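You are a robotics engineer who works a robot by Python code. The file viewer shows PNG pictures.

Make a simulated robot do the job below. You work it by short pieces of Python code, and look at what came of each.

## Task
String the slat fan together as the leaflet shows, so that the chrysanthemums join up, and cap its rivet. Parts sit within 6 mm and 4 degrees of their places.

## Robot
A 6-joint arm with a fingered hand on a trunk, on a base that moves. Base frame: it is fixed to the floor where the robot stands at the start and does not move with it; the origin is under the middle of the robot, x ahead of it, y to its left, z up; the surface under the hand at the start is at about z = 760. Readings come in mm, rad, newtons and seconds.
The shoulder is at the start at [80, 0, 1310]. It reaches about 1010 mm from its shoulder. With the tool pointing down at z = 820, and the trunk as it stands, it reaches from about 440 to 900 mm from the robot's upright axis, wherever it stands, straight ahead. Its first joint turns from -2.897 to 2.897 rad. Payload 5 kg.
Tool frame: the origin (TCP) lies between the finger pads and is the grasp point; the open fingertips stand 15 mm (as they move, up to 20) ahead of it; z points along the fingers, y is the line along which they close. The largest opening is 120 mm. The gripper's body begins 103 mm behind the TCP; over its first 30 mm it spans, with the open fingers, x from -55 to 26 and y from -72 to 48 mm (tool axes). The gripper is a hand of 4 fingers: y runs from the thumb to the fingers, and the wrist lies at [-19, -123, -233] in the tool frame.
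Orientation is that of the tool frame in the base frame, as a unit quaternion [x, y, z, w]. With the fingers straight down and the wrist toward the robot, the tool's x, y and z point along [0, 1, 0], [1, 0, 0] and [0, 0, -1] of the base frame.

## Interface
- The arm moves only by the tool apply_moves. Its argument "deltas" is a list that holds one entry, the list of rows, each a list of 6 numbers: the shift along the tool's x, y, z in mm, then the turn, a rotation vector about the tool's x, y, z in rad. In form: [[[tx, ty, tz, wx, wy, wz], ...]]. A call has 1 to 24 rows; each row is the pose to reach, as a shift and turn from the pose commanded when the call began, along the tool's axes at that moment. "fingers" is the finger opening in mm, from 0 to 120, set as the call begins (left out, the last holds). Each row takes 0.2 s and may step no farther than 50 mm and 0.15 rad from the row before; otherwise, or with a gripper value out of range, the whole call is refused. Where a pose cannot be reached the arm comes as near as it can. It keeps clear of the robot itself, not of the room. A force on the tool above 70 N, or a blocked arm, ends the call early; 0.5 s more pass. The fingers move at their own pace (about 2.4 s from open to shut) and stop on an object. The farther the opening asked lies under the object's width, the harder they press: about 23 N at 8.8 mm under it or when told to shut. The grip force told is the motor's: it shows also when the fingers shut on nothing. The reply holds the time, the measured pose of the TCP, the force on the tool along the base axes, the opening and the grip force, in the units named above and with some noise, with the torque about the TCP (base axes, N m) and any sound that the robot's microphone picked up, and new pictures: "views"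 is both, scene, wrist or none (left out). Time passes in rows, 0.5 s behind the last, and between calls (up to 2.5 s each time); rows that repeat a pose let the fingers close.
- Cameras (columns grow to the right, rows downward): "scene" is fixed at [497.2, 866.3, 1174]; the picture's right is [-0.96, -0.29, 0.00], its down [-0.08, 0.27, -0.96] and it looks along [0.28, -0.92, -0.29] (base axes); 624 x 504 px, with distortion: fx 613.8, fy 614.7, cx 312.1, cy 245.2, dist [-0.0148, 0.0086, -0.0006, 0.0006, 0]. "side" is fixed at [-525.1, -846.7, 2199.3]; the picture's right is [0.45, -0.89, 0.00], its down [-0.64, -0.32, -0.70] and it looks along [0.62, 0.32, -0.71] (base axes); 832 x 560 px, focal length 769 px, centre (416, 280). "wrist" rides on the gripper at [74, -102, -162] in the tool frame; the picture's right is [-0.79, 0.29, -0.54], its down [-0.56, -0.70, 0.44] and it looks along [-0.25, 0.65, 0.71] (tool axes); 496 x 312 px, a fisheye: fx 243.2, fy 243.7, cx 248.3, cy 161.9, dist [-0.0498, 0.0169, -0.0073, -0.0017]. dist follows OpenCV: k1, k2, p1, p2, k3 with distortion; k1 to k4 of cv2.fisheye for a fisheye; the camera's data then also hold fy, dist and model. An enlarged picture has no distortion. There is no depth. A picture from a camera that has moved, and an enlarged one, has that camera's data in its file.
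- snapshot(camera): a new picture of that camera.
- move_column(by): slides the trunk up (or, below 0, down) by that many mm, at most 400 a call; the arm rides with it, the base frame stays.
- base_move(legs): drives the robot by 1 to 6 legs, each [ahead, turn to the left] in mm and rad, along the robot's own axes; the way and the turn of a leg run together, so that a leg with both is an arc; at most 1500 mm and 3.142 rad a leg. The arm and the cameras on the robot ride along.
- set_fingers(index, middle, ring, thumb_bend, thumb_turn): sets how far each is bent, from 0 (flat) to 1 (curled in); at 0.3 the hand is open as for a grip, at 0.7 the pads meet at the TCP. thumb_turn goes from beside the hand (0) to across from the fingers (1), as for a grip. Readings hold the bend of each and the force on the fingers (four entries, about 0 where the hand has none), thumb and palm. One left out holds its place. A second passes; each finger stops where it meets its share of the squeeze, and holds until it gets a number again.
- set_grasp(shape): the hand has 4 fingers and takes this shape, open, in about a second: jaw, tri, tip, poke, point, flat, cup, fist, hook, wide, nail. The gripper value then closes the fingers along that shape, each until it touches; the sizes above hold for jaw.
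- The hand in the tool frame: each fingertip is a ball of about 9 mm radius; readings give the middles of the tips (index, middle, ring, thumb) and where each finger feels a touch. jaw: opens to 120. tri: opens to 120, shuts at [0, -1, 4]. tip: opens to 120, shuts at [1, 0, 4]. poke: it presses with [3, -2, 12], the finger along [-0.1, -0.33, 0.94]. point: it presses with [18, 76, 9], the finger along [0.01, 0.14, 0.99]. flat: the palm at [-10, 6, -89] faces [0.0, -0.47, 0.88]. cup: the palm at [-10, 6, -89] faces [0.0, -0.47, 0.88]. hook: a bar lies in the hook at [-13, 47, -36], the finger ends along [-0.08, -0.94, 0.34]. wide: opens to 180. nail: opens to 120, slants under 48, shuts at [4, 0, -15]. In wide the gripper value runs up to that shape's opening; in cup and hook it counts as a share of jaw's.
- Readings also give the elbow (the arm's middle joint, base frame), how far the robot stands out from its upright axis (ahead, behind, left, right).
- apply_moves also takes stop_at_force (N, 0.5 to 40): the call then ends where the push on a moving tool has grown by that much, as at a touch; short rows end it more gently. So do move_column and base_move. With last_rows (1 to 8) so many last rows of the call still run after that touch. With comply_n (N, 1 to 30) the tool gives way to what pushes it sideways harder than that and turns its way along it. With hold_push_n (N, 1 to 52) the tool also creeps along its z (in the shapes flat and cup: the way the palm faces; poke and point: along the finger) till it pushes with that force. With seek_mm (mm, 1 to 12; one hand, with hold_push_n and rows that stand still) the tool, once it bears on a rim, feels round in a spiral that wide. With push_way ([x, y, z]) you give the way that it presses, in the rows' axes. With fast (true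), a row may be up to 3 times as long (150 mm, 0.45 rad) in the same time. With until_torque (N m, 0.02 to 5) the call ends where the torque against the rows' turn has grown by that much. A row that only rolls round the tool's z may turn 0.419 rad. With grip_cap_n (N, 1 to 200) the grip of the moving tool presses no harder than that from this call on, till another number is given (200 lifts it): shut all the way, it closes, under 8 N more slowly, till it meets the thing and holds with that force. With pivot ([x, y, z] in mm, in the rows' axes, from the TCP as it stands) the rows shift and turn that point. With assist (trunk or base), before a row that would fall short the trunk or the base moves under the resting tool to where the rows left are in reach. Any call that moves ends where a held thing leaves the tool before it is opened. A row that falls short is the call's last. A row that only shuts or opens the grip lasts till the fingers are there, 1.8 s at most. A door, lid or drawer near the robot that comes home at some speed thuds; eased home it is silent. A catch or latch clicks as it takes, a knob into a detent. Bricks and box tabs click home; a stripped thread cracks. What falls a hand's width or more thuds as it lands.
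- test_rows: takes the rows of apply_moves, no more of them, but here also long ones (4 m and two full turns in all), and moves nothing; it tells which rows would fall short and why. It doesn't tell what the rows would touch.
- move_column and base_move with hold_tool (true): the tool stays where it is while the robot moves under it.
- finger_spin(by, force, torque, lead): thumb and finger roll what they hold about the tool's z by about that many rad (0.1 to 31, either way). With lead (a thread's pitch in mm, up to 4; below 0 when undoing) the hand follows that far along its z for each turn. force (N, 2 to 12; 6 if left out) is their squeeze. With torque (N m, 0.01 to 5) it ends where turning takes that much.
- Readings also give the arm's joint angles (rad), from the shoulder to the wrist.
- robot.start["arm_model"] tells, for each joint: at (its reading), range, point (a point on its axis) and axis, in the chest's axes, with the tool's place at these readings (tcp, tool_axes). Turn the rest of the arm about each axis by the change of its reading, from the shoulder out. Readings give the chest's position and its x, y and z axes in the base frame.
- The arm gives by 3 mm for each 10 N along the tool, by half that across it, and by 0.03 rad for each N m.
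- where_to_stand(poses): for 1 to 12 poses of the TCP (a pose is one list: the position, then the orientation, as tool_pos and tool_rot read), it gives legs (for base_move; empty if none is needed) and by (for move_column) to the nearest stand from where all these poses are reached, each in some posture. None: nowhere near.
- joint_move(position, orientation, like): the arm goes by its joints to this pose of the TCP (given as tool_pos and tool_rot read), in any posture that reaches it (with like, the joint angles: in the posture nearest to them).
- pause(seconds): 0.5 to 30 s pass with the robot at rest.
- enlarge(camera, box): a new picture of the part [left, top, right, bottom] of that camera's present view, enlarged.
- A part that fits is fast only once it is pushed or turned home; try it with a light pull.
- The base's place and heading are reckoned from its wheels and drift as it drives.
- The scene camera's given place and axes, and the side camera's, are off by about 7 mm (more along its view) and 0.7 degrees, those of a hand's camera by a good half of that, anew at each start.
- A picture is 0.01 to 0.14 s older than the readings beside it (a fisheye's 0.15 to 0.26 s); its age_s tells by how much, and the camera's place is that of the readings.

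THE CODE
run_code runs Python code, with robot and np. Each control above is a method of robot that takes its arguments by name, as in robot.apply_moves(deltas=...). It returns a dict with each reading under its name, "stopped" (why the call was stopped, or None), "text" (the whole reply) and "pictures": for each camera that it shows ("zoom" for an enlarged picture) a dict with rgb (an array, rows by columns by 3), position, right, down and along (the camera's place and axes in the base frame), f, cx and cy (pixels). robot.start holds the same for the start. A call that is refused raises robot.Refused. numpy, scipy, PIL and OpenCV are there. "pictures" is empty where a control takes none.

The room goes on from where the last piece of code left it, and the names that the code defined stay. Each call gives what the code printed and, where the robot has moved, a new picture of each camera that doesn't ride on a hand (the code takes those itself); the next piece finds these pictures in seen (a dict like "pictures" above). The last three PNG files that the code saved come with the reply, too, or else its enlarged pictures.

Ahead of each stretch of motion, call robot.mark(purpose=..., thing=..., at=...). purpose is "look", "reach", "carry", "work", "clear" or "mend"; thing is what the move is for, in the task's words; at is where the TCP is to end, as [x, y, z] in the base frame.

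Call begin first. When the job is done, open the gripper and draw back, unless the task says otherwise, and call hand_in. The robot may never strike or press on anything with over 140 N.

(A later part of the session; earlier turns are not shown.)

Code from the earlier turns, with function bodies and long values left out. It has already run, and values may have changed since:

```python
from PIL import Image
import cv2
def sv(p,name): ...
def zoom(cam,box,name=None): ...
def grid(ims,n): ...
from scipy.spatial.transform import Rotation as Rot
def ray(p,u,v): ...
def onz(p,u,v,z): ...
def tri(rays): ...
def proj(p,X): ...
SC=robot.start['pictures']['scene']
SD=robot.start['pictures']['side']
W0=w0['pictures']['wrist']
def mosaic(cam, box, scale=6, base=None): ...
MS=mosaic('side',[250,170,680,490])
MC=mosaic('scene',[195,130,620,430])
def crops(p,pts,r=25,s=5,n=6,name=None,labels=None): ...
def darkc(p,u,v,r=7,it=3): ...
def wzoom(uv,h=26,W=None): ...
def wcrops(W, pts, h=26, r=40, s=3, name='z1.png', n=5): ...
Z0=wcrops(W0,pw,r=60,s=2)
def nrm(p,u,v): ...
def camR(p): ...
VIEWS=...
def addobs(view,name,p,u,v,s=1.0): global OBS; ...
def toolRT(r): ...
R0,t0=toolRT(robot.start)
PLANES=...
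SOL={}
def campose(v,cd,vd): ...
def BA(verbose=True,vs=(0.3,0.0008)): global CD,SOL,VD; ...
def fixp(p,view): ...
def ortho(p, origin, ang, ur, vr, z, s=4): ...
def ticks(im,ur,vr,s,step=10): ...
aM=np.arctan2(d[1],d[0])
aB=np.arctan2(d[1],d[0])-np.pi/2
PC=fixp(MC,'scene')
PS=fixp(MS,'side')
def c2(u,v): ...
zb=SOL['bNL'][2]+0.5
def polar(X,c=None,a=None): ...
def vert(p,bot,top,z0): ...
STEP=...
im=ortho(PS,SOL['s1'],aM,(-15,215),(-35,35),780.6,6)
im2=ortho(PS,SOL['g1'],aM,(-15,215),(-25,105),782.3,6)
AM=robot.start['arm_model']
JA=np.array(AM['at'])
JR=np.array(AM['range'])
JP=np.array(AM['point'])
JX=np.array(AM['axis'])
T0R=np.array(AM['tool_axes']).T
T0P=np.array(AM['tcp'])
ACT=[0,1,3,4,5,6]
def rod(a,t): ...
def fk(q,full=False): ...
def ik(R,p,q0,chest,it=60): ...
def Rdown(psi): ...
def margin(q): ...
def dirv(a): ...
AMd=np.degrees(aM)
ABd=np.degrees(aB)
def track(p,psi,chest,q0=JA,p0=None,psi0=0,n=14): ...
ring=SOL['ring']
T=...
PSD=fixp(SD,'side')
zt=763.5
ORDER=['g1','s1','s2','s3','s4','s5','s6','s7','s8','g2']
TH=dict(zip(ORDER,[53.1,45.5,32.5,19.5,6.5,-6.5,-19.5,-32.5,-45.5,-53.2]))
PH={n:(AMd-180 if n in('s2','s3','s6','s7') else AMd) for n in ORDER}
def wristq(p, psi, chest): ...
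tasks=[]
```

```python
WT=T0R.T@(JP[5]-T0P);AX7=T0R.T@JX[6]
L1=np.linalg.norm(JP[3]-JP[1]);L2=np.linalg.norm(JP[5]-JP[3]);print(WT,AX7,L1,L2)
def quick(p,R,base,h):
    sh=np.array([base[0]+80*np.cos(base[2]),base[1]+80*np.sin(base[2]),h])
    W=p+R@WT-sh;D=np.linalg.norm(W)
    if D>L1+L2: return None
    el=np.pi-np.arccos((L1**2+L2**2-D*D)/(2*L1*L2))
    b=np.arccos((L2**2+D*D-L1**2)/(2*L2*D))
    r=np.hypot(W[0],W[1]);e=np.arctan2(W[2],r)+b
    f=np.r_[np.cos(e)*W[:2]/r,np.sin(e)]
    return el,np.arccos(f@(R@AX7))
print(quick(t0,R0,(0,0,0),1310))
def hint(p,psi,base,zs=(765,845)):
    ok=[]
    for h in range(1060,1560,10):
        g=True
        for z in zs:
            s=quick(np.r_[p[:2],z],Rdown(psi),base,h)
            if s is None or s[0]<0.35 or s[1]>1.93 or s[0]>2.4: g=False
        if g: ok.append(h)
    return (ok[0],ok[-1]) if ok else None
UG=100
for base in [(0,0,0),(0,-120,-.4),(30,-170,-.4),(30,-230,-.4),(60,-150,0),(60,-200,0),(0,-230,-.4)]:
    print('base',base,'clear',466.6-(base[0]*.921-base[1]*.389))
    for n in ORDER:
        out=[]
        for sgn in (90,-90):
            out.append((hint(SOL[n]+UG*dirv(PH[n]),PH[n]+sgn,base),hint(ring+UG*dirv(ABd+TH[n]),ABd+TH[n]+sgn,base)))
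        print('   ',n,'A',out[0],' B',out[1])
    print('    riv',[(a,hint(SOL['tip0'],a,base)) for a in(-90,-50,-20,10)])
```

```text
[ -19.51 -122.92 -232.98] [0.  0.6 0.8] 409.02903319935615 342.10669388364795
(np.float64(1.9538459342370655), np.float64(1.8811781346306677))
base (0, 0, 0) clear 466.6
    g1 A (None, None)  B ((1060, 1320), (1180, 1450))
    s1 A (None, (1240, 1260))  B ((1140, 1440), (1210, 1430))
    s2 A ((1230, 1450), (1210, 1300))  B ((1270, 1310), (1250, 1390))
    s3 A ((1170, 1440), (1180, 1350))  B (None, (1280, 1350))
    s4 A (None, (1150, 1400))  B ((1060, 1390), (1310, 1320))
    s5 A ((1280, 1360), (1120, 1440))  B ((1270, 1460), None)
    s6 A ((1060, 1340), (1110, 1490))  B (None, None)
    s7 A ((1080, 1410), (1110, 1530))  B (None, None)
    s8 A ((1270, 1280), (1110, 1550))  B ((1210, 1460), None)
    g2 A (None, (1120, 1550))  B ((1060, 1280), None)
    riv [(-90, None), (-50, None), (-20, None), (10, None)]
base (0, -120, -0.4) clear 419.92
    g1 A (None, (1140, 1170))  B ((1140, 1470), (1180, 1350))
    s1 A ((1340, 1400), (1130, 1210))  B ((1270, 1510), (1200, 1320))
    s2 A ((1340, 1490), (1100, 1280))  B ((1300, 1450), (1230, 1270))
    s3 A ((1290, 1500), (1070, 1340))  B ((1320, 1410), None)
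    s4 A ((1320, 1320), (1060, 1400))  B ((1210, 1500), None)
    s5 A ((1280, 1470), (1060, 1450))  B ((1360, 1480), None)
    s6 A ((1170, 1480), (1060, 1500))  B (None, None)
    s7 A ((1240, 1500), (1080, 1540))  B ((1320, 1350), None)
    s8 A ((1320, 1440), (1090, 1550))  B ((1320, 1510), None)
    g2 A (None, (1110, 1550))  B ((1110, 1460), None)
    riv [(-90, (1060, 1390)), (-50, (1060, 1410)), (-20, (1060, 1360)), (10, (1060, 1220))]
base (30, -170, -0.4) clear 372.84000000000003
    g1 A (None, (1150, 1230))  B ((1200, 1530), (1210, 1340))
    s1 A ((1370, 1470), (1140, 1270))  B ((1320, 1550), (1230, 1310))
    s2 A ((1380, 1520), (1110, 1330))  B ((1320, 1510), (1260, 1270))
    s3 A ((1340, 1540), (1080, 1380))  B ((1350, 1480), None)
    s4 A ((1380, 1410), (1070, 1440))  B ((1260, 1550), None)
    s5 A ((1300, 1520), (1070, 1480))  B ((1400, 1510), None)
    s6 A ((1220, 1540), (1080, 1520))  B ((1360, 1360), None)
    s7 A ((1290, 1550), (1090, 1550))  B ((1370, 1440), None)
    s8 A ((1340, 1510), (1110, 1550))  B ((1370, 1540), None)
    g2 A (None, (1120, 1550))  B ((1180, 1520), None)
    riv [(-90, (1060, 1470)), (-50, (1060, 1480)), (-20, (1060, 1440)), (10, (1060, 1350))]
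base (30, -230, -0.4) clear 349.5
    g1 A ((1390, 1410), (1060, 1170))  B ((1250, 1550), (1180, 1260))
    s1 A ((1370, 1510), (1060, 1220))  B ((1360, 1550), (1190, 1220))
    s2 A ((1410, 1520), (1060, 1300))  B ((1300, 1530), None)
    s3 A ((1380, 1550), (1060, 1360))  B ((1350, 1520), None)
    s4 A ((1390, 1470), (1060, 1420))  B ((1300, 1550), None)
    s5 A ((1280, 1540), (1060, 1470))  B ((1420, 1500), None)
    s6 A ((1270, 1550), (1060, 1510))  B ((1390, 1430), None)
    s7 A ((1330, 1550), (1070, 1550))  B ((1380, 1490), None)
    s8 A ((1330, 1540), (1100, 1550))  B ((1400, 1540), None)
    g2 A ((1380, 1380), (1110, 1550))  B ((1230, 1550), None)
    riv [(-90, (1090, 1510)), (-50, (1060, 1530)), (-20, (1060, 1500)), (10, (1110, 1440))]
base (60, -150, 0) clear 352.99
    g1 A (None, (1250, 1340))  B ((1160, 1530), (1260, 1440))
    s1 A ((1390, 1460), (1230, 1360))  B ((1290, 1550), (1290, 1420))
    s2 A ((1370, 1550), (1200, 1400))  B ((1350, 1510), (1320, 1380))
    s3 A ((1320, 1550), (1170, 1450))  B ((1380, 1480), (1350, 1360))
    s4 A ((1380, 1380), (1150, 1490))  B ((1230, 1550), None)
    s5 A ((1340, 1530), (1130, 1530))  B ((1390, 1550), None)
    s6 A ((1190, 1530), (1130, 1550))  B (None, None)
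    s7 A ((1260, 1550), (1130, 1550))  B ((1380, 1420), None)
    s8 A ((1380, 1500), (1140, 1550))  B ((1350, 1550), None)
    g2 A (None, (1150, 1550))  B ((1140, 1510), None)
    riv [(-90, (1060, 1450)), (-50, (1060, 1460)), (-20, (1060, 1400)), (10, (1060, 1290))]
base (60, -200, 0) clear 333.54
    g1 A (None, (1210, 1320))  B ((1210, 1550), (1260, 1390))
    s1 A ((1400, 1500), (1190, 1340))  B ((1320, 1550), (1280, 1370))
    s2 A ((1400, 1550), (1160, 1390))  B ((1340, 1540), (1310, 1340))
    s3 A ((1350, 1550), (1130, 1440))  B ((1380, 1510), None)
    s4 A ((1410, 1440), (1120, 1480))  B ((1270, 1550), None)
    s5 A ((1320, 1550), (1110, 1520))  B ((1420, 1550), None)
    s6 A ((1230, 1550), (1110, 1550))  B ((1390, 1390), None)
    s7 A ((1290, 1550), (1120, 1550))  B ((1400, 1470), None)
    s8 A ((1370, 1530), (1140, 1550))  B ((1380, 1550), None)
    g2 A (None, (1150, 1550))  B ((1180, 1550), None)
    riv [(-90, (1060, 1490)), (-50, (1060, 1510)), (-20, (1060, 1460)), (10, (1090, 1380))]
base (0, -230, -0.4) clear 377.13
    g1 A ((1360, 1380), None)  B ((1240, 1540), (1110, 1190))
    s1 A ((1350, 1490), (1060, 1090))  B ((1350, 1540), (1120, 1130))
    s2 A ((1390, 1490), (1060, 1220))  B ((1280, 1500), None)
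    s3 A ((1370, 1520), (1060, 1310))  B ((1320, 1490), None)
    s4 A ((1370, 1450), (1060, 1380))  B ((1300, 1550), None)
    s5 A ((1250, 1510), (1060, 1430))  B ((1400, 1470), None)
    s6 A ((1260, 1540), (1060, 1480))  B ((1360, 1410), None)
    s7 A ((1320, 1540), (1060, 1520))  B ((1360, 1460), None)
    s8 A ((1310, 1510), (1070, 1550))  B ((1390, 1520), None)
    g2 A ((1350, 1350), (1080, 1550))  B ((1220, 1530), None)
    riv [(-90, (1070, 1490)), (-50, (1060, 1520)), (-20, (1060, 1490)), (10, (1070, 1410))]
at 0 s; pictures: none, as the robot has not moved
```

```python
def quick(p,R,base,h):
    sh=np.array([base[0]+80*np.cos(base[2]),base[1]+80*np.sin(base[2]),h])
    W=p+R@WT-sh;D=np.linalg.norm(W)
    if D>L1+L2: return None
    el=np.pi-np.arccos((L1**2+L2**2-D*D)/(2*L1*L2))
    b=np.arccos((L2**2+D*D-L1**2)/(2*L2*D))
    r=np.hypot(W[0],W[1]);e=np.arctan2(W[2],r)+b+0.1135
    f=np.r_[np.cos(e)*W[:2]/r,np.sin(e)]
    return el,np.arccos(f@(R@AX7))
print(quick(t0,R0,(0,0,0),1310))
def hint(p,psi,base,zs=(765,815),el=0.25,q6=1.97):
    ok=[];Rd=Rdown(psi)
    for h in range(1060,1560,10):
        g=True
        for z in zs:
            s=quick(np.r_[p[:2],z],Rd,base,h)
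            if s is None or s[0]<el or s[1]>q6 or s[0]>2.3: g=False;break
        if g: ok.append(h)
    return (ok[0],ok[-1]) if ok else None
def show(base):
    print('base',base,'clear',466.6-(base[0]*.921-base[1]*.389))
    for n in ORDER:
        out=[]
        for sgn in (90,-90):
            out.append((hint(SOL[n]+UG*dirv(PH[n]),PH[n]+sgn,base),hint(ring+UG*dirv(ABd+TH[n]),ABd+TH[n]+sgn,base,(775,812))))
        print('   ',n,'A',out[0],' B',out[1])
    print('    riv',[(a,hint(SOL['tip0'],a,base,(790,830))) for a in(-90,-50,-20,10)])
for base in [(0,0,0),(40,-100,0),(60,-200,0),(30,-230,-.4),(20,-280,-.4)]: show(base)
```

```text
(np.float64(1.9538459342370655), np.float64(1.9891927563833887))
base (0, 0, 0) clear 466.6
    g1 A (None, (1250, 1260))  B ((1060, 1330), (1180, 1470))
    s1 A (None, (1230, 1280))  B ((1140, 1450), (1200, 1450))
    s2 A ((1230, 1460), (1210, 1320))  B ((1270, 1320), (1240, 1410))
    s3 A ((1170, 1450), (1170, 1370))  B (None, (1280, 1380))
    s4 A (None, (1140, 1420))  B ((1060, 1400), (1300, 1340))
    s5 A ((1280, 1370), (1120, 1460))  B ((1260, 1470), (1320, 1320))
    s6 A ((1060, 1350), (1110, 1510))  B (None, None)
    s7 A ((1090, 1420), (1100, 1550))  B (None, None)
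    s8 A ((1270, 1300), (1110, 1550))  B ((1210, 1470), None)
    g2 A (None, (1120, 1550))  B ((1060, 1290), None)
    riv [(-90, (1060, 1110)), (-50, (1060, 1130)), (-20, None), (10, None)]
base (40, -100, 0) clear 390.86
    g1 A (None, (1260, 1340))  B ((1110, 1480), (1240, 1470))
    s1 A ((1350, 1400), (1240, 1360))  B ((1240, 1540), (1260, 1450))
    s2 A ((1320, 1530), (1210, 1400))  B ((1330, 1470), (1300, 1410))
    s3 A ((1270, 1540), (1170, 1440))  B ((1350, 1420), (1330, 1390))
    s4 A (None, (1150, 1480))  B ((1180, 1520), (1350, 1360))
    s5 A ((1330, 1490), (1130, 1520))  B ((1350, 1530), None)
    s6 A ((1140, 1490), (1120, 1550))  B (None, None)
    s7 A ((1210, 1520), (1130, 1550))  B ((1330, 1340), None)
    s8 A ((1350, 1460), (1130, 1550))  B ((1300, 1550), None)
    g2 A (None, (1140, 1550))  B ((1080, 1460), None)
    riv [(-90, (1060, 1410)), (-50, (1060, 1420)), (-20, (1060, 1350)), (10, (1060, 1170))]
base (60, -200, 0) clear 333.54
    g1 A ((1370, 1370), (1210, 1340))  B ((1200, 1550), (1250, 1410))
    s1 A ((1390, 1510), (1190, 1360))  B ((1320, 1550), (1270, 1390))
    s2 A ((1390, 1550), (1160, 1410))  B ((1340, 1540), (1300, 1360))
    s3 A ((1340, 1550), (1130, 1460))  B ((1380, 1520), (1320, 1330))
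    s4 A ((1400, 1450), (1110, 1500))  B ((1260, 1550), None)
    s5 A ((1320, 1550), (1110, 1540))  B ((1410, 1550), None)
    s6 A ((1230, 1550), (1110, 1550))  B ((1380, 1400), None)
    s7 A ((1280, 1550), (1120, 1550))  B ((1390, 1470), None)
    s8 A ((1360, 1540), (1130, 1550))  B ((1370, 1550), None)
    g2 A (None, (1140, 1550))  B ((1180, 1550), None)
    riv [(-90, (1070, 1530)), (-50, (1060, 1540)), (-20, (1060, 1500)), (10, (1110, 1420))]
base (30, -230, -0.4) clear 349.5
    g1 A ((1380, 1420), (1070, 1200))  B ((1240, 1550), (1170, 1290))
    s1 A ((1370, 1520), (1060, 1250))  B ((1350, 1550), (1190, 1250))
    s2 A ((1400, 1530), (1060, 1320))  B ((1290, 1540), None)
    s3 A ((1370, 1550), (1060, 1380))  B ((1340, 1530), None)
    s4 A ((1390, 1480), (1060, 1440))  B ((1300, 1550), None)
    s5 A ((1270, 1550), (1060, 1490))  B ((1420, 1510), None)
    s6 A ((1260, 1550), (1060, 1530))  B ((1380, 1440), None)
    s7 A ((1320, 1550), (1070, 1550))  B ((1370, 1500), None)
    s8 A ((1320, 1540), (1090, 1550))  B ((1400, 1550), None)
    g2 A ((1370, 1390), (1110, 1550))  B ((1220, 1550), None)
    riv [(-90, (1110, 1550)), (-50, (1070, 1550)), (-20, (1070, 1540)), (10, (1130, 1470))]
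base (20, -280, -0.4) clear 339.26
    g1 A ((1390, 1470), None)  B ((1270, 1550), (1090, 1150))
    s1 A ((1350, 1540), (1060, 1150))  B ((1380, 1550), None)
    s2 A ((1420, 1510), (1060, 1260))  B ((1270, 1540), None)
    s3 A ((1400, 1550), (1060, 1340))  B ((1320, 1540), None)
    s4 A ((1380, 1510), (1060, 1410))  B ((1330, 1550), None)
    s5 A ((1240, 1550), (1060, 1460))  B ((1420, 1490), None)
    s6 A ((1300, 1550), (1060, 1510))  B ((1390, 1480), None)
    s7 A ((1350, 1550), (1060, 1540))  B ((1360, 1520), None)
    s8 A ((1300, 1550), (1070, 1550))  B ((1410, 1540), None)
    g2 A ((1390, 1440), (1090, 1550))  B ((1250, 1550), None)
    riv [(-90, (1150, 1550)), (-50, (1100, 1550)), (-20, (1100, 1550)), (10, (1150, 1520))]
at 0 s; pictures: none, as the robot has not moved
```

```python
p=zoom('side',[0,330,420,560],'z1.png')
best=[]
def width(base):
    w=[]
    for n,pk in [('g1',1),('s2',1),('s4',1),('g1',0),('s1',0)]:
        h=hint(SOL[n]+UG*dirv(PH[n]),PH[n]+90,base) if pk else hint(ring+UG*dirv(ABd+TH[n]),ABd+TH[n]+90,base,(775,812))
        w.append(h)
    return w
for bx,by,hd in [(30,-230,-.4),(40,-230,-.2),(40,-240,0),(20,-250,-.2),(20,-260,0),(50,-230,-.4),(50,-250,-.4),(0,-260,0),(10,-270,.3),(30,-260,.3)]:
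    b=(bx,by,hd);print(b,'clear %.0f'%(466.6-(bx*.921-by*.389)),width(b),'g2',hint(SOL['g2']+UG*dirv(AMd),70.3,b))
```

```text
(30, -230, -0.4) clear 350 [(1380, 1420), (1400, 1530), (1390, 1480), (1070, 1200), (1060, 1250)] g2 (1370, 1390)
(40, -230, -0.2) clear 340 [(1380, 1420), (1400, 1540), (1400, 1480), (1130, 1260), (1110, 1300)] g2 (1370, 1380)
(40, -240, 0) clear 336 [(1380, 1410), (1400, 1540), (1400, 1480), (1140, 1270), (1120, 1300)] g2 (1370, 1380)
(20, -250, -0.2) clear 351 [(1380, 1420), (1400, 1520), (1380, 1480), (1060, 1170), (1060, 1230)] g2 (1370, 1390)
(20, -260, 0) clear 347 [(1380, 1420), (1400, 1520), (1380, 1480), (1060, 1190), (1060, 1240)] g2 (1370, 1390)
(50, -230, -0.4) clear 331 [(1400, 1440), (1410, 1550), (1400, 1500), (1120, 1260), (1100, 1300)] g2 (1390, 1410)
(50, -250, -0.4) clear 323 [(1410, 1460), (1420, 1540), (1400, 1510), (1090, 1240), (1070, 1280)] g2 (1400, 1430)
(0, -260, 0) clear 365 [(1360, 1400), (1390, 1500), (1370, 1460), (1060, 1080), (1060, 1170)] g2 (1350, 1370)
(10, -270, 0.3) clear 352 [(1360, 1390), (1390, 1510), (1370, 1450), (1060, 1150), (1060, 1210)] g2 (1350, 1360)
(30, -260, 0.3) clear 338 [(1370, 1390), (1390, 1530), (1380, 1460), (1120, 1230), (1100, 1270)] g2 (1360, 1360)
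at 0 s; pictures: z1.png
```

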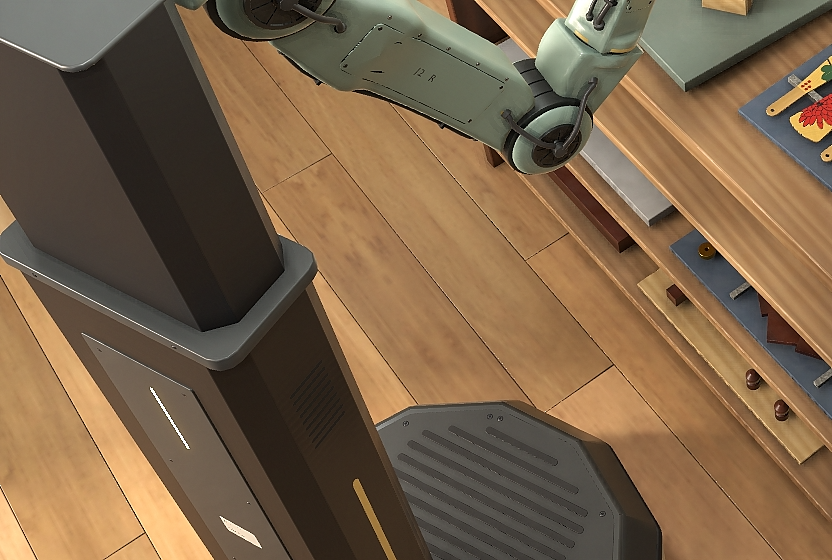

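```python
np.set_printoptions(precision=3,suppress=True,linewidth=160)
for i in range(5):
    r=robot.snapshot(camera='wrist')
    print(r.keys() if i==0 else '',r['pictures']['wrist']['position'],[float(x) for x in r['pictures']['wrist']['along']])
print(r['text'])
print(robot.start['tool_rot'],robot.start['joint angles'])
print(robot.test_rows(deltas=[[[0,0,10,0,0,0]]])['text'])
p=zoom('side',[380,330,832,560],'z1.png')
for q in [(196,503),(233,481),(291,484),(313,521),(333,545)]: print(onz(PSD,*q,200))
print('bench foot',onz(PSD,246,358,0),onz(PSD,252,364,0))
print('leaflet',[onz(PC,2*u,2*v,764) for u,v in [(0,682),(272,556)]],tri([ray(PC,160,162),ray(PSD,421,131)]))
```

```text
dict_keys(['stopped', 'text', 'taken', 'pictures']) [ 465.7 -103.5 1155.5] [0.6527, -0.251, -0.7149]
 [ 465.7 -103.5 1155.5] [0.6527, -0.251, -0.7149]
 [ 465.7 -103.5 1155.5] [0.6527, -0.251, -0.7149]
 [ 465.7 -103.5 1155.5] [0.6527, -0.251, -0.7149]
 [ 465.7 -103.5 1155.5] [0.6527, -0.251, -0.7149]
taken
[0.707, 0.707, 0.0, 0.0] [0.496, 0.433, 0.0, 2.164, 0.318, -1.991, -0.274]
every row is in reach
fingertips at the last pose, as now bent (base frame): [[636.0, -170.0, 980.0], [637.0, -192.0, 979.0], [637.0, -214.0, 984.0], [499.0, -178.0, 982.0]]
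[137.031 195.058 200.   ]
[240.557 142.792 200.   ]
[307.716 -12.445 200.   ]
[ 239.378 -129.873  200.   ]
[ 204.596 -215.543  200.   ]
bench foot [743.517 496.224   0.   ] [730.649 460.761   0.   ]
leaflet [array([912.745, 136.328, 764.   ]), array([838.499, -53.339, 764.   ])] (array([ 971.044,  -99.462, 1027.126]), [np.float64(1.984527913446182), np.float64(1.9845279134462417)])
at 0 s; pictures: scene, side, z1.png
```

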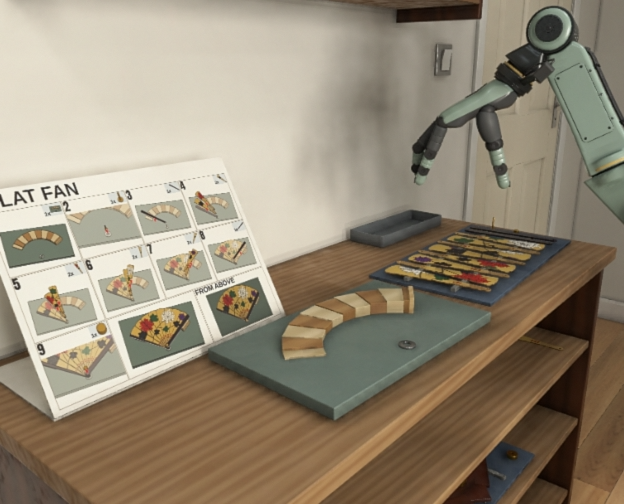

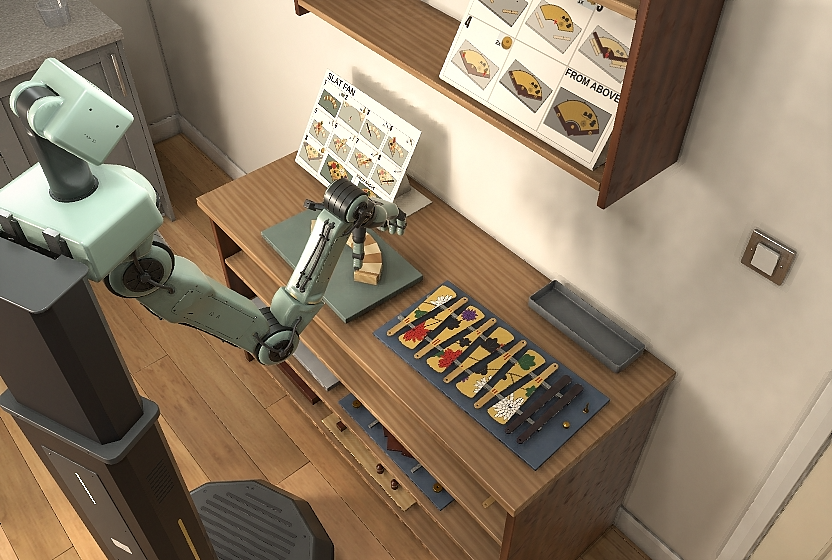

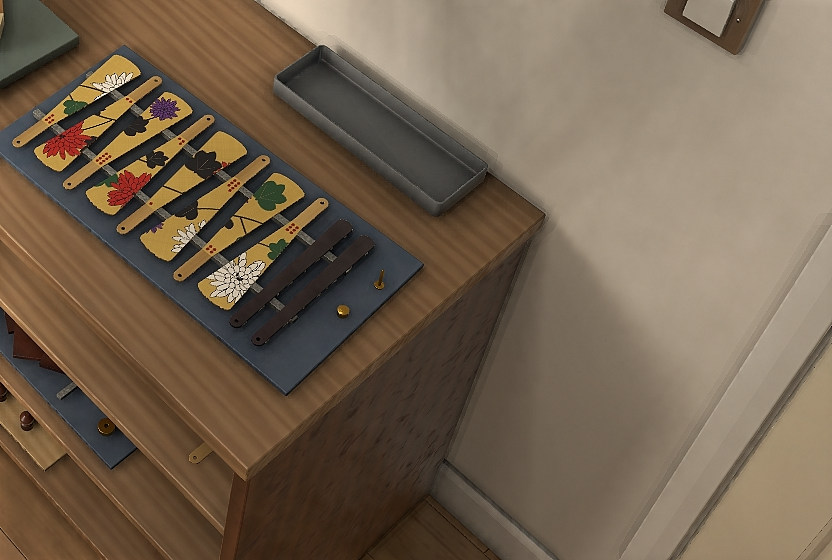

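```python
MR=T0R.T@camR(W0);MT=T0R.T@(np.array(W0['position'])-(T0P+np.array([0,0,1309.8])))
print(MT)
def pose_from(W):
    R=camR(W)@MR.T;return R,np.array(W['position'])-R@MT
def pose():
    global WN
    WN=robot.snapshot(camera='wrist')['pictures']['wrist'];return pose_from(WN)
def yaw(R): return np.degrees(np.arctan2(R[1,1],R[0,1]))
def brief(r):
    print('t %.1f'%r['time'],'stop',r['stopped'],'pos',r['tool_pos'],'F',r['wrist_force'],'w',r['gripper_width'],'gf',r['gripper_force'],'q',np.array(r['joint angles'])[ACT],'chest',r['chest position'])
from scipy.ndimage import gaussian_filter1d
def plan(start,wps,v=40,w=0.135,rnd=12,acc=14,vend=None):
    # start, wps: (x,y,z,psi). Smooth path, eased at both ends; returns poses per row
    P=np.array([start]+[list(a) for a in wps],float)
    k=np.radians(1)*v/w
    seg=np.maximum(np.linalg.norm(np.diff(P[:,:3],axis=0),axis=1),np.abs(np.diff(P[:,3]))*k)+1e-6
    S=np.r_[0,np.cumsum(seg)];n=max(int(S[-1]*2),4);s=np.linspace(0,S[-1],n)
    D=np.c_[[np.interp(s,S,P[:,i]) for i in range(4)]].T
    if rnd and len(P)>2:
        m=min(n-1,int(rnd*8));E=np.vstack([2*D[0]-D[m:0:-1],D,2*D[-1]-D[-2:-m-2:-1]])
        D=gaussian_filter1d(E,rnd*2/2,axis=0,mode='nearest')[m:m+n];D[0]=P[0];D[-1]=P[-1]
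    seg=np.maximum(np.linalg.norm(np.diff(D[:,:3],axis=0),axis=1),np.abs(np.diff(D[:,3]))*k)+1e-9
    s=np.r_[0,np.cumsum(seg)];sm=(s[1:]+s[:-1])/2
    vel=np.minimum(v,np.minimum(np.sqrt(2*acc*sm)+1,np.sqrt(2*acc*(s[-1]-sm))+1))
    T=np.r_[0,np.cumsum(seg/vel)];N=int(np.ceil(T[-1]))
    tt=np.linspace(0,T[-1],N+1)[1:]
    return np.c_[[np.interp(tt,T,D[:,i]) for i in range(4)]].T
def rows_of(R,t,poses):
    out=[]
    for p in poses:
        Rp=Rdown(p[3]) if len(p)==4 else Rot.from_rotvec(p[4:7]).as_matrix()@Rdown(p[3])
        out.append([float(x) for x in np.r_[R.T@(np.array(p[:3])-t),Rot.from_matrix(R.T@Rp).as_rotvec()]])
    return out
def check(poses,q0,base,h):
    ch=np.array([0,0,h]);Rb=Rot.from_euler('z',base[2]).as_matrix();q=np.array(q0);worst=9;el=9;err=0
    for p in poses:
        q,e=ik(Rb.T@Rdown(p[3]),Rb.T@(np.array(p[:3])-[base[0],base[1],0]),q,ch);worst=min(worst,margin(q));el=min(el,q[3]);err=max(err,e)
    return dict(margin=round(worst,2),elbow=round(el,2),err=round(err,4),q=q)
R,t=pose();print(t,yaw(R))
HOV=(520,-570,900,-35)
ps=plan(np.r_[t,yaw(R)],[HOV]);print(len(ps),check(ps,JA,(0,0,0),1310))
q=check(ps,JA,(0,0,0),1310)['q']
path=[(0,0,a) for a in np.linspace(0,-1.88,8)]
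x=np.zeros(3);x[2]=-1.88
for i in range(8):
    x[2]+=1.08/16;x[:2]+=220/8*np.array([np.cos(x[2]),np.sin(x[2])]);x[2]+=1.08/16;path.append(tuple(x))
for b in path:
    c=check([HOV],q,b,1310);q=c['q'];print(np.array(b),c)
show(path[-1])
```

```text
[  74.121 -102.538 -161.612]
[ 568.2 -177.7  993.9] -0.0171887333382458
13 {'margin': np.float64(0.03), 'elbow': np.float64(1.33), 'err': np.float64(0.0), 'q': array([ 1.004,  0.687,  0.   ,  1.334,  0.235, -1.417, -0.356])}
[0. 0. 0.] {'margin': np.float64(0.59), 'elbow': np.float64(1.33), 'err': np.float64(0.0), 'q': array([ 1.004,  0.687,  0.   ,  1.334,  0.235, -1.417, -0.356])}
[ 0.     0.    -0.269] {'margin': np.float64(0.56), 'elbow': np.float64(1.41), 'err': np.float64(0.0), 'q': array([ 0.712,  0.647,  0.   ,  1.41 ,  0.221, -1.447, -0.328])}
[ 0.     0.    -0.537] {'margin': np.float64(0.54), 'elbow': np.float64(1.46), 'err': np.float64(0.0), 'q': array([ 0.413,  0.619,  0.   ,  1.461,  0.203, -1.465, -0.296])}
[ 0.     0.    -0.806] {'margin': np.float64(0.54), 'elbow': np.float64(1.49), 'err': np.float64(0.0), 'q': array([ 0.109,  0.606,  0.   ,  1.485,  0.182, -1.47 , -0.264])}
[ 0.     0.    -1.074] {'margin': np.float64(0.54), 'elbow': np.float64(1.48), 'err': np.float64(0.0), 'q': array([-0.197,  0.608,  0.   ,  1.481,  0.16 , -1.462, -0.232])}
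[ 0.     0.    -1.343] {'margin': np.float64(0.56), 'elbow': np.float64(1.45), 'err': np.float64(0.0), 'q': array([-0.5  ,  0.626,  0.   ,  1.449,  0.14 , -1.443, -0.204])}
[ 0.     0.    -1.611] {'margin': np.float64(0.59), 'elbow': np.float64(1.39), 'err': np.float64(0.0), 'q': array([-0.797,  0.657,  0.   ,  1.391,  0.123, -1.413, -0.182])}
[ 0.    0.   -1.88] {'margin': np.float64(0.63), 'elbow': np.float64(1.31), 'err': np.float64(0.0), 'q': array([-1.087,  0.701,  0.   ,  1.308,  0.112, -1.372, -0.168])}
[ -6.582 -26.701  -1.745] {'margin': np.float64(0.59), 'elbow': np.float64(1.42), 'err': np.float64(0.0), 'q': array([-0.982,  0.642,  0.   ,  1.418,  0.093, -1.421, -0.136])}
[ -9.511 -54.044  -1.61 ] {'margin': np.float64(0.54), 'elbow': np.float64(1.53), 'err': np.float64(0.0), 'q': array([-0.873,  0.583,  0.   ,  1.528,  0.076, -1.469, -0.108])}
[ -8.733 -81.533  -1.475] {'margin': np.float64(0.49), 'elbow': np.float64(1.64), 'err': np.float64(0.0), 'q': array([-0.761,  0.523,  0.   ,  1.636,  0.062, -1.516, -0.086])}
[  -4.262 -108.667   -1.34 ] {'margin': np.float64(0.45), 'elbow': np.float64(1.74), 'err': np.float64(0.0), 'q': array([-0.644,  0.463,  0.   ,  1.741,  0.051, -1.56 , -0.068])}
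[   3.82  -134.953   -1.205] {'margin': np.float64(0.41), 'elbow': np.float64(1.84), 'err': np.float64(0.0), 'q': array([-0.522,  0.402,  0.   ,  1.844,  0.044, -1.602, -0.056])}
[  15.366 -159.912   -1.07 ] {'margin': np.float64(0.37), 'elbow': np.float64(1.94), 'err': np.float64(0.0), 'q': array([-0.392,  0.342,  0.   ,  1.944,  0.041, -1.641, -0.051])}
[  30.166 -183.089   -0.935] {'margin': np.float64(0.33), 'elbow': np.float64(2.04), 'err': np.float64(0.0), 'q': array([-0.253,  0.282,  0.   ,  2.039,  0.043, -1.676, -0.052])}
[  47.952 -204.064   -0.8  ] {'margin': np.float64(0.3), 'elbow': np.float64(2.13), 'err': np.float64(0.0), 'q': array([-0.105,  0.223,  0.   ,  2.128,  0.051, -1.706, -0.061])}
base (np.float64(47.95161120272141), np.float64(-204.06373457203645), np.float64(-0.8000000000000013)) clear 343.0557733337714
    g1 A ((1380, 1420), (1070, 1200))  B ((1240, 1550), (1170, 1280))
    s1 A ((1370, 1520), (1060, 1250))  B ((1350, 1550), (1190, 1250))
    s2 A ((1400, 1530), (1060, 1320))  B ((1290, 1540), None)
    s3 A ((1370, 1550), (1060, 1380))  B ((1340, 1530), None)
    s4 A ((1390, 1480), (1060, 1440))  B ((1300, 1550), None)
    s5 A ((1270, 1550), (1060, 1490))  B ((1420, 1510), None)
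    s6 A ((1260, 1550), (1060, 1530))  B ((1380, 1440), None)
    s7 A ((1320, 1550), (1070, 1550))  B ((1370, 1500), None)
    s8 A ((1320, 1540), (1090, 1550))  B ((1400, 1550), None)
    g2 A ((1370, 1390), (1110, 1550))  B ((1220, 1550), None)
    riv [(-90, (1110, 1550)), (-50, (1070, 1550)), (-20, (1080, 1540)), (10, (1130, 1470))]
at 0 s; pictures: none, as the robot has not moved
```

```python
LOG=[]
def run(poses,fingers=None,**kw):
    # runs poses (x,y,z,psi[,lean rotvec]) in calls of up to 24 rows
    global last
    poses=list(poses);i=0
    while i<len(poses):
        R,t=pose()
        n=len(poses)-i;k=n if n<=22 else int(np.ceil(n/np.ceil(n/22)))
        a=dict(deltas=[rows_of(R,t,poses[i:i+k])],**kw)
        if fingers is not None: a['fingers']=float(fingers)
        last=robot.apply_moves(**a);i+=k
        R,t=pose();LOG.append((last['time'],np.array(last['tool_pos']),t,R))
        if last['stopped']: break
    brief(last);print('   at',t,'yaw %.2f'%yaw(R),'tilt',np.degrees(R[:2,2]))
    return last
def here(near=None):
    R,t=pose();a=yaw(R)
    if near is not None: a+=360*np.round((near-a)/360)
    return np.r_[t,a]
def go(wps,fingers=None,v=40,w=0.135,rnd=12,acc=14,**kw):
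    return run(plan(here(),wps,v,w,rnd,acc),fingers,**kw)
robot.mark(purpose='reach',thing='rivet',at=[514,-736,795])
r=robot.set_grasp(shape='tip');print(r['text'])
r=go([HOV],fingers=30);print(r['fingertips'])
Image.fromarray(WN['rgb']).resize((992,624),Image.LANCZOS).save('z1.png')
```

```text
time: 0.9
tool_pos: [568.2, -178.6, 993.6]
tool_rot: [0.707, 0.707, 0.0, 0.0]
wrist_force: [-0.2, -0.3, 0.5]
wrist_torque: [0.04, 0.01, 0.0]
gripper_width: 116.1
gripper_force: 0.1
shape: tip
bend: [0.32, 0.9, 0.94, 0.3, 0.97]
finger forces: [0.0, 0.0, 0.0, 0.1, 0.0, 0.0]
fingertips: [[1.1, 63.6, 5.2], [-12.2, -4.2, -50.6], [-33.5, -7.7, -63.5], [0.7, -70.0, 1.6]]
joint angles: [0.494, 0.433, 0.0, 2.164, 0.318, -1.991, -0.272]
elbow: [260.7, -95.8, 957.1]
trunk travel left (down, up): [-589.0, 251.0]
robot x, y, heading: [0.9, 4.2, 0.004]
stands out: [644.0, 296.0, 338.0, 338.0]
chest position: [-0.5, 0.5, 1309.8]
chest axes: [[1.0, 0.0, 0.0], [0.0, 1.0, 0.0001], [0.0, -0.0001, 1.0]]
t 4.0 stop None pos [521.3, -569.4, 898.6] F [-0.6, 0.6, 0.1] w 28.2 gf 0.0 q [ 1.004  0.689  1.326  0.239 -1.419 -0.358] chest [-0.5, 0.4, 1309.8]
   at [ 520.331 -570.881  898.254] yaw -34.89 tilt [0.047 0.273]
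[[1.5, 23.0, 5.8], [-12.2, -3.9, -56.2], [-32.5, -7.8, -66.0], [-0.2, -24.9, 4.6]]
at 4 s; pictures: scene, side, z1.png
```

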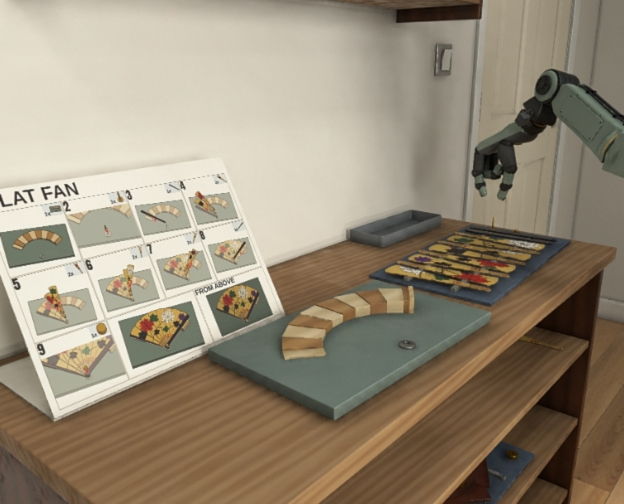

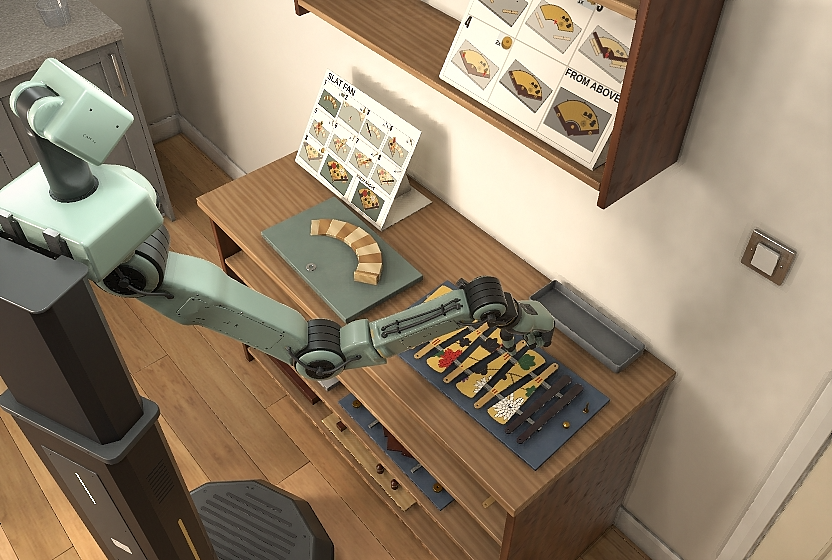

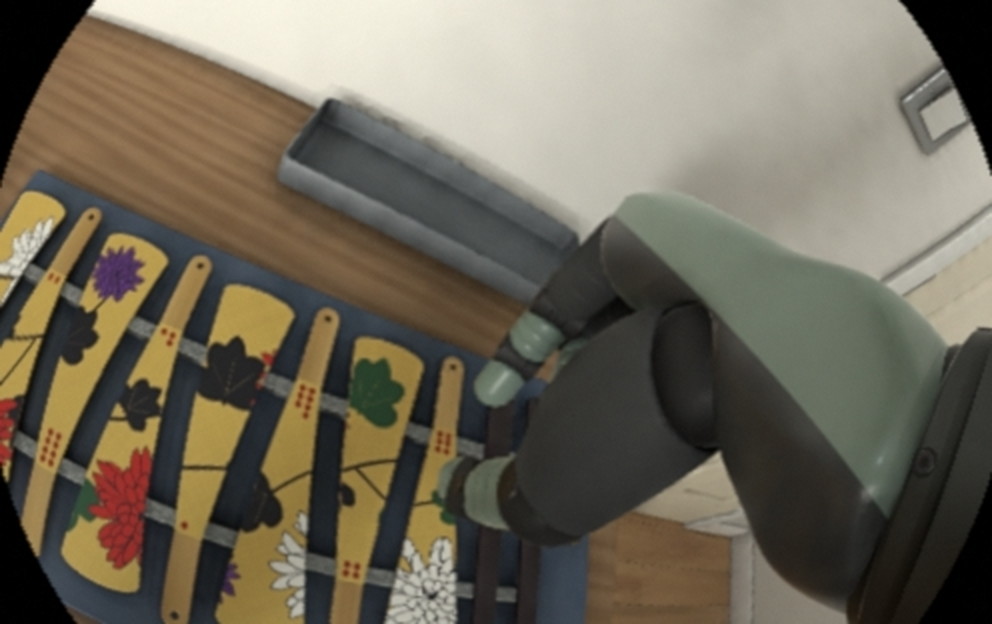

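```python
from scipy.ndimage import map_coordinates,gaussian_filter
from scipy.optimize import minimize
def patch(p,X,half=8,s=12):
    return ortho(p,X,0,(-half,half),(-half,half),X[2],s)
def p2w(X,col,row,half,s): return np.array([X[0]+half-row/s,X[1]-(col/s-half),X[2]])
def circfit(g,s,r,search,sign=1,w=0.25,fitr=True,c0=None):
    # g brighter outside (sign=1). returns col,row,r(px),score
    a=np.linspace(0,2*np.pi,72,endpoint=False);ca,sa=np.cos(a),np.sin(a)
    c0=np.array([g.shape[1]/2,g.shape[0]/2]) if c0 is None else np.array(c0)
    G=gaussian_filter(g,0.08*s)
    def sc(x,y,rr):
        o=map_coordinates(G,[y+(rr+w*s)*sa,x+(rr+w*s)*ca],order=1);i=map_coordinates(G,[y+(rr-w*s)*sa,x+(rr-w*s)*ca],order=1)
        d=sign*(o-i);return np.mean(np.sign(d)*np.sqrt(np.abs(d)+4)-np.sign(d)*2)
    st=np.arange(-search*s,search*s+1,0.25*s)
    b=max((sc(c0[0]+dx,c0[1]+dy,r*s),dx,dy) for dx in st for dy in st)
    x0=np.array([c0[0]+b[1],c0[1]+b[2],r*s])
    o=minimize(lambda x:-sc(x[0],x[1],x[2] if fitr else r*s),x0,method='Nelder-Mead',options=dict(initial_simplex=np.vstack([x0,x0+np.eye(3)*0.15*s]),xatol=0.03,fatol=1e-3))
    return o.x[0],o.x[1],(o.x[2] if fitr else r*s),-o.fun
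def findc(p,X,r,search=3,kind='hole',half=None,s=12,fitr=True,label=''):
    half=half or int(np.ceil(r+search+2))
    im=patch(p,X,half,s);f=im.astype(float)
    g=f[...,1] if kind=='dot' else f[...,0]+f[...,1]
    x,y,rr,scv=circfit(g,s,r,search,sign=-1 if kind=='disc' else 1,fitr=fitr)
    vis=np.ascontiguousarray(im.copy())
    if kind=='dark': vis=np.clip(vis*2.5,0,255).astype(np.uint8)
    for a in np.linspace(0,2*np.pi,24,endpoint=False): cv2.circle(vis,(int((x+rr*np.cos(a))*16),int((y+rr*np.sin(a))*16)),12,(0,255,255),-1,cv2.LINE_AA,4)
    vis=cv2.resize(vis,(200,200),interpolation=cv2.INTER_AREA if vis.shape[0]>200 else cv2.INTER_CUBIC)
    cv2.putText(vis,'%s r%.2f s%.1f'%(label,rr/s,scv),(2,12),0,0.42,(255,255,255),1,cv2.LINE_AA)
    return p2w(X,x,y,half,s),vis,scv
def newview(name):
    R,t=pose();VIEWS[name]=dict(t=np.array(WN['position']),R=camR(WN),cam='wrist');return fixp(WN,name)
def inview(Wf,X):
    q=proj(Wf,X)[0];return 6<q[0]<490 and 6<q[1]<306 and np.hypot(q[0]-248,q[1]-162)<245
def wz(view,X,h=26):
    Wf=fixp(WN,view);return fixp(wzoom(proj(Wf,X)[0],h),view)
def measure(view,items,name='z1.png',search=3):
    vs=[]
    for n,(X,r,kind) in items.items():
        if VIEWS[view]['cam']=='wrist':
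            if not inview(fixp(WN,view),X): continue
            p=wz(view,X)
        else: p={'side':fixp(MS,'side'),'scene':fixp(MC,'scene')}[view]
        Y,vis,scv=findc(p,X,r,search,kind,label=n);vs.append(vis)
        addobs(view,n,p,*proj(p,Y)[0],s=0.6);print(n,Y-X,round(scv,1))
    Image.fromarray(grid(vs,min(6,len(vs)))).save(name)
def slatpt(n,u,v,z=None):
    X=SOL[n]+u*dirv(PH[n])+v*dirv(PH[n]-90)
    if z is not None:X[2]=z
    return X
SL=['s%d'%i for i in range(1,9)]
for n in SL: SOL['d'+n]=slatpt(n,53,-3.2)
PLANES[2]=SL+['d'+n for n in SL]
measure('side',{**{n:(SOL[n],2.35,'hole') for n in SL},**{'d'+n:(SOL['d'+n],2.1,'dot') for n in SL},'g1':(SOL['g1'],2.35,'dark'),'g2':(SOL['g2'],2.35,'dark')},'z2.png',1)
newview('w1')
measure('w1',{n:(SOL[n],2.35,'hole') for n in ['s2','s3','s7','s6','s1']},search=4)
```

```text
s1 [ 0.02  -0.026  0.   ] 12.8
s2 [0.152 0.03  0.   ] 11.7
s3 [ 0.135 -0.04   0.   ] 11.5
s4 [ 0.072 -0.007  0.   ] 13.8
s5 [ 0.068 -0.047  0.   ] 13.1
s6 [ 0.044 -0.025  0.   ] 15.1
s7 [-0.008 -0.042  0.   ] 12.5
s8 [ 0.066 -0.058  0.   ] 13.5
ds1 [-0.234  0.068  0.   ] 8.8
ds2 [ 0.595 -0.146  0.   ] 8.1
ds3 [ 0.597 -0.285  0.   ] 8.1
ds4 [-0.266  0.081  0.   ] 8.5
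ds5 [-0.097  0.093  0.   ] 9.2
ds6 [ 0.508 -0.204  0.   ] 8.5
ds7 [ 0.51  -0.243  0.   ] 8.0
ds8 [-0.187  0.012  0.   ] 9.3
g1 [-0.398 -0.342  0.   ] 7.3
g2 [-0.397 -0.536  0.   ] 7.9
s2 [-2.711 -4.747  0.   ] 9.3
s3 [-2.26  -4.006  0.   ] 10.8
s7 [-2.043 -3.585  0.   ] 10.2
s6 [-1.742 -3.434  0.   ] 10.2
at 4 s; pictures: z2.png, z1.png
```

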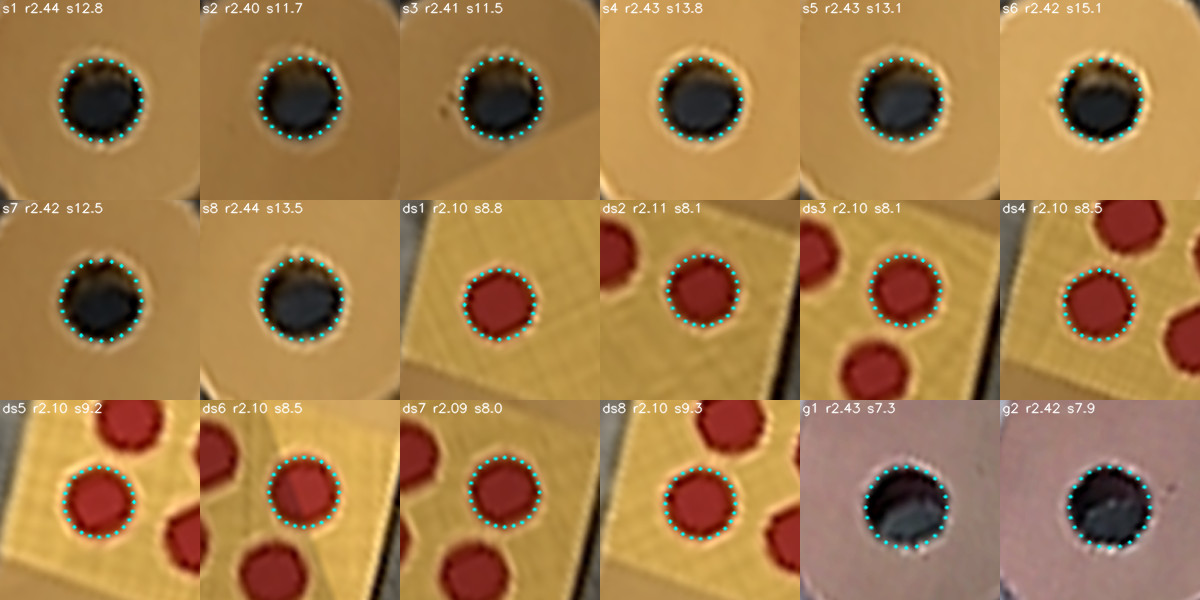

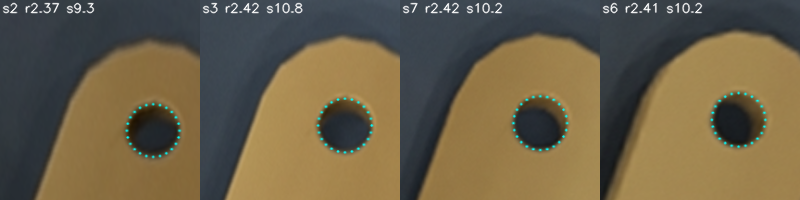

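```python
BA(False)
measure('w1',{'d'+n:(SOL['d'+n],2.1,'dot') for n in SL if n!='s5'},'z1.png',search=1.5)
def fz(cam,X):
    P=fixp({'scene':SC,'side':SD}[cam],cam);u,v=proj(P,X)[0]
    W,H={'scene':(624,504),'side':(832,560)}[cam];bw,bh=W/12,H/12
    u=min(max(u,bw),W-bw);v=min(max(v,bh),H-bh)
    return fixp(zoom(cam,[int(u-bw),int(v-bh),int(u+bw),int(v+bh)]),cam)
vs=[]
for view,p in [('side',fz('side',SOL['ring'])),('scene',fixp(MC,'scene')),('w0',fixp(Z0['ring'],'w0'))]:
    Y,vis,s_=findc(p,SOL['ring'],6.1,2,'hole',half=15,label=view);vs.append(vis);print(Y-SOL['ring'])
    addobs(view,'ring',p,*proj(p,Y)[0],s=0.6)
Image.fromarray(grid(vs,3)).save('z2.png')
R,t=pose();ft=np.array(last['fingertips'])
PP=[];uv=[];lab=[]
for cam in ['scene','side']:
    p=fz(cam,t)
    for k,i in [('idx',0),('thb',3)]:
        PP.append(p);uv.append(proj(p,t+R@ft[i])[0]);lab.append(cam+k)
for k,i in [('idx',0),('thb',3)]:
    p=wz('w1',t+R@ft[i],40);PP.append(p);uv.append(proj(p,t+R@ft[i])[0]);lab.append('w'+k)
def ballvis(p,X,r=9,half=20,size=400):
    # view rotated to look straight at X, mm grid at X's distance
    o=np.array(p['position']);d=X-o;d/=np.linalg.norm(d);e1=np.array(p['right'])-d*(d@p['right']);e1/=np.linalg.norm(e1);e2=np.cross(d,e1)
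    g=(np.arange(size)-size/2)*2*half/size
    Q=X+g[None,:,None]*e1+g[:,None,None]*e2
    q=proj(p,Q.reshape(-1,3)).reshape(size,size,2).astype(np.float32)
    im=np.ascontiguousarray(cv2.remap(p['rgb'],q[...,0],q[...,1],cv2.INTER_CUBIC));k=size/2/half
    if r:
        for a in np.linspace(0,2*np.pi,36,endpoint=False): cv2.circle(im,(int(size/2+r*k*np.cos(a)),int(size/2+r*k*np.sin(a))),1,(255,0,255),-1)
    cv2.drawMarker(im,(size//2,size//2),(0,255,255),cv2.MARKER_CROSS,9,1)
    return im,(X,e1,e2,k,size)
def bv2w(info,col,row):
    X,e1,e2,k,size=info;return X+(col-size/2)/k*e1+(row-size/2)/k*e2
BV=[ballvis(p,t+R@ft[[0,3][i%2]]) for i,p in enumerate(PP)]
Image.fromarray(grid([b[0] for b in BV],2)).save('z3.png')
BA()
```

```text
ds1 [-0.138  0.061  0.   ] 7.5
ds2 [-0.216 -0.282  0.   ] 6.8
ds3 [-0.162  0.029  0.   ] 7.5
ds4 [-0.109  0.336  0.   ] 6.7
ds6 [-0.141  0.143  0.   ] 6.9
ds7 [-0.116  0.17   0.   ] 7.3
ds8 [-0.09  -0.279  0.   ] 5.7
[0.055 0.481 0.   ]
[-0.064  0.398  0.   ]
[-0.05   0.071  0.   ]
cost 15.322303097683314
scene [ -7.431  -2.765 -13.331] [ 0.199 -0.484 -0.155]
side [  0.645  -0.434 -12.86 ] [-0.363 -0.182  0.247]
wrist [ 5.616 -0.85   4.305] [-0.256  0.085 -0.209]
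w0 [ 0.061 -0.137  0.005] [-0.486 -0.151 -0.181]
w1 [0.034 0.1   0.007] [ 0.437 -0.01   0.171]
bFL [891.865 140.381 780.251] [1.88  1.921 1.297]
bFR [ 719.742 -230.75   780.25 ] [1.334 1.361 1.296]
bNL [671.883 242.362 780.233] [1.468 1.798 1.299]
bNR [ 499.278 -127.496  780.216] [0.976 1.143 1.294]
cap0 [ 454.522 -713.734  779.263] [1.456 1.446 1.529]
ds1 [ 495.984 -443.945  778.901] [1.029 1.008 1.25 ]
ds2 [ 641.135 -348.175  778.889] [1.181 1.15  1.249]
ds3 [ 608.388 -439.547  778.892] [1.171 1.124 1.249]
ds4 [ 463.157 -535.316  778.885] [1.07  1.057 1.249]
ds5 [ 561.733 -260.922  778.89 ] [1.053 1.075 1.249]
ds6 [ 542.77  -622.494  778.893] [1.243 1.221 1.246]
ds7 [ 575.612 -530.974  778.883] [1.193 1.151 1.248]
ds8 [ 528.856 -352.529  778.886] [1.025 1.016 1.25 ]
g1 [ 381.52  -606.295  780.395] [1.118 1.086 1.291]
g2 [ 369.995 -638.358  780.389] [1.153 1.12  1.294]
idx0 [ 635.406 -170.95   989.671] [1.127 1.486 1.1  ]
mFL [ 743.876 -290.384  767.705] [1.404 1.404 1.319]
mFR [ 568.667 -778.581  767.72 ] [1.632 1.622 1.323]
mNL [ 500.527 -202.732  767.726] [0.982 1.121 1.317]
mNR [ 325.18  -691.422  767.742] [1.315 1.345 1.323]
mid0 [ 637.036 -192.409  988.651] [1.294 1.201 1.309]
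rbase0 [ 512.509 -739.781  771.197] [1.395 1.357 1.843]
ring [614.089  44.024 783.883] [1.149 1.316 1.257]
rng0 [ 637.5   -214.022  993.214] [1.289 1.206 1.295]
s1 [ 445.003 -428.993  778.89 ] [0.967 0.975 1.244]
s2 [ 692.026 -362.973  778.908] [1.261 1.219 1.241]
s3 [ 659.302 -454.312  778.905] [1.258 1.195 1.245]
s4 [ 412.198 -520.46   778.892] [1.029 1.016 1.248]
s5 [ 510.588 -246.028  778.884] [0.934 1.005 1.238]
s6 [ 593.756 -637.411  778.887] [1.327 1.291 1.249]
s7 [ 626.531 -545.855  778.869] [1.281 1.22  1.249]
s8 [ 477.774 -337.479  778.88 ] [0.934 0.973 1.24 ]
thb0 [ 497.406 -178.423  991.465] [1.036 1.26  1.076]
tip0 [ 512.508 -739.776  802.161] [1.392 1.354 1.294]
wallI [623.417 -82.542 808.229] [1.141 1.257 1.262]
wallO [ 634.678 -141.095  808.244] [1.149 1.242 1.263]
at 4 s; pictures: z1.png, z2.png, z3.png
```

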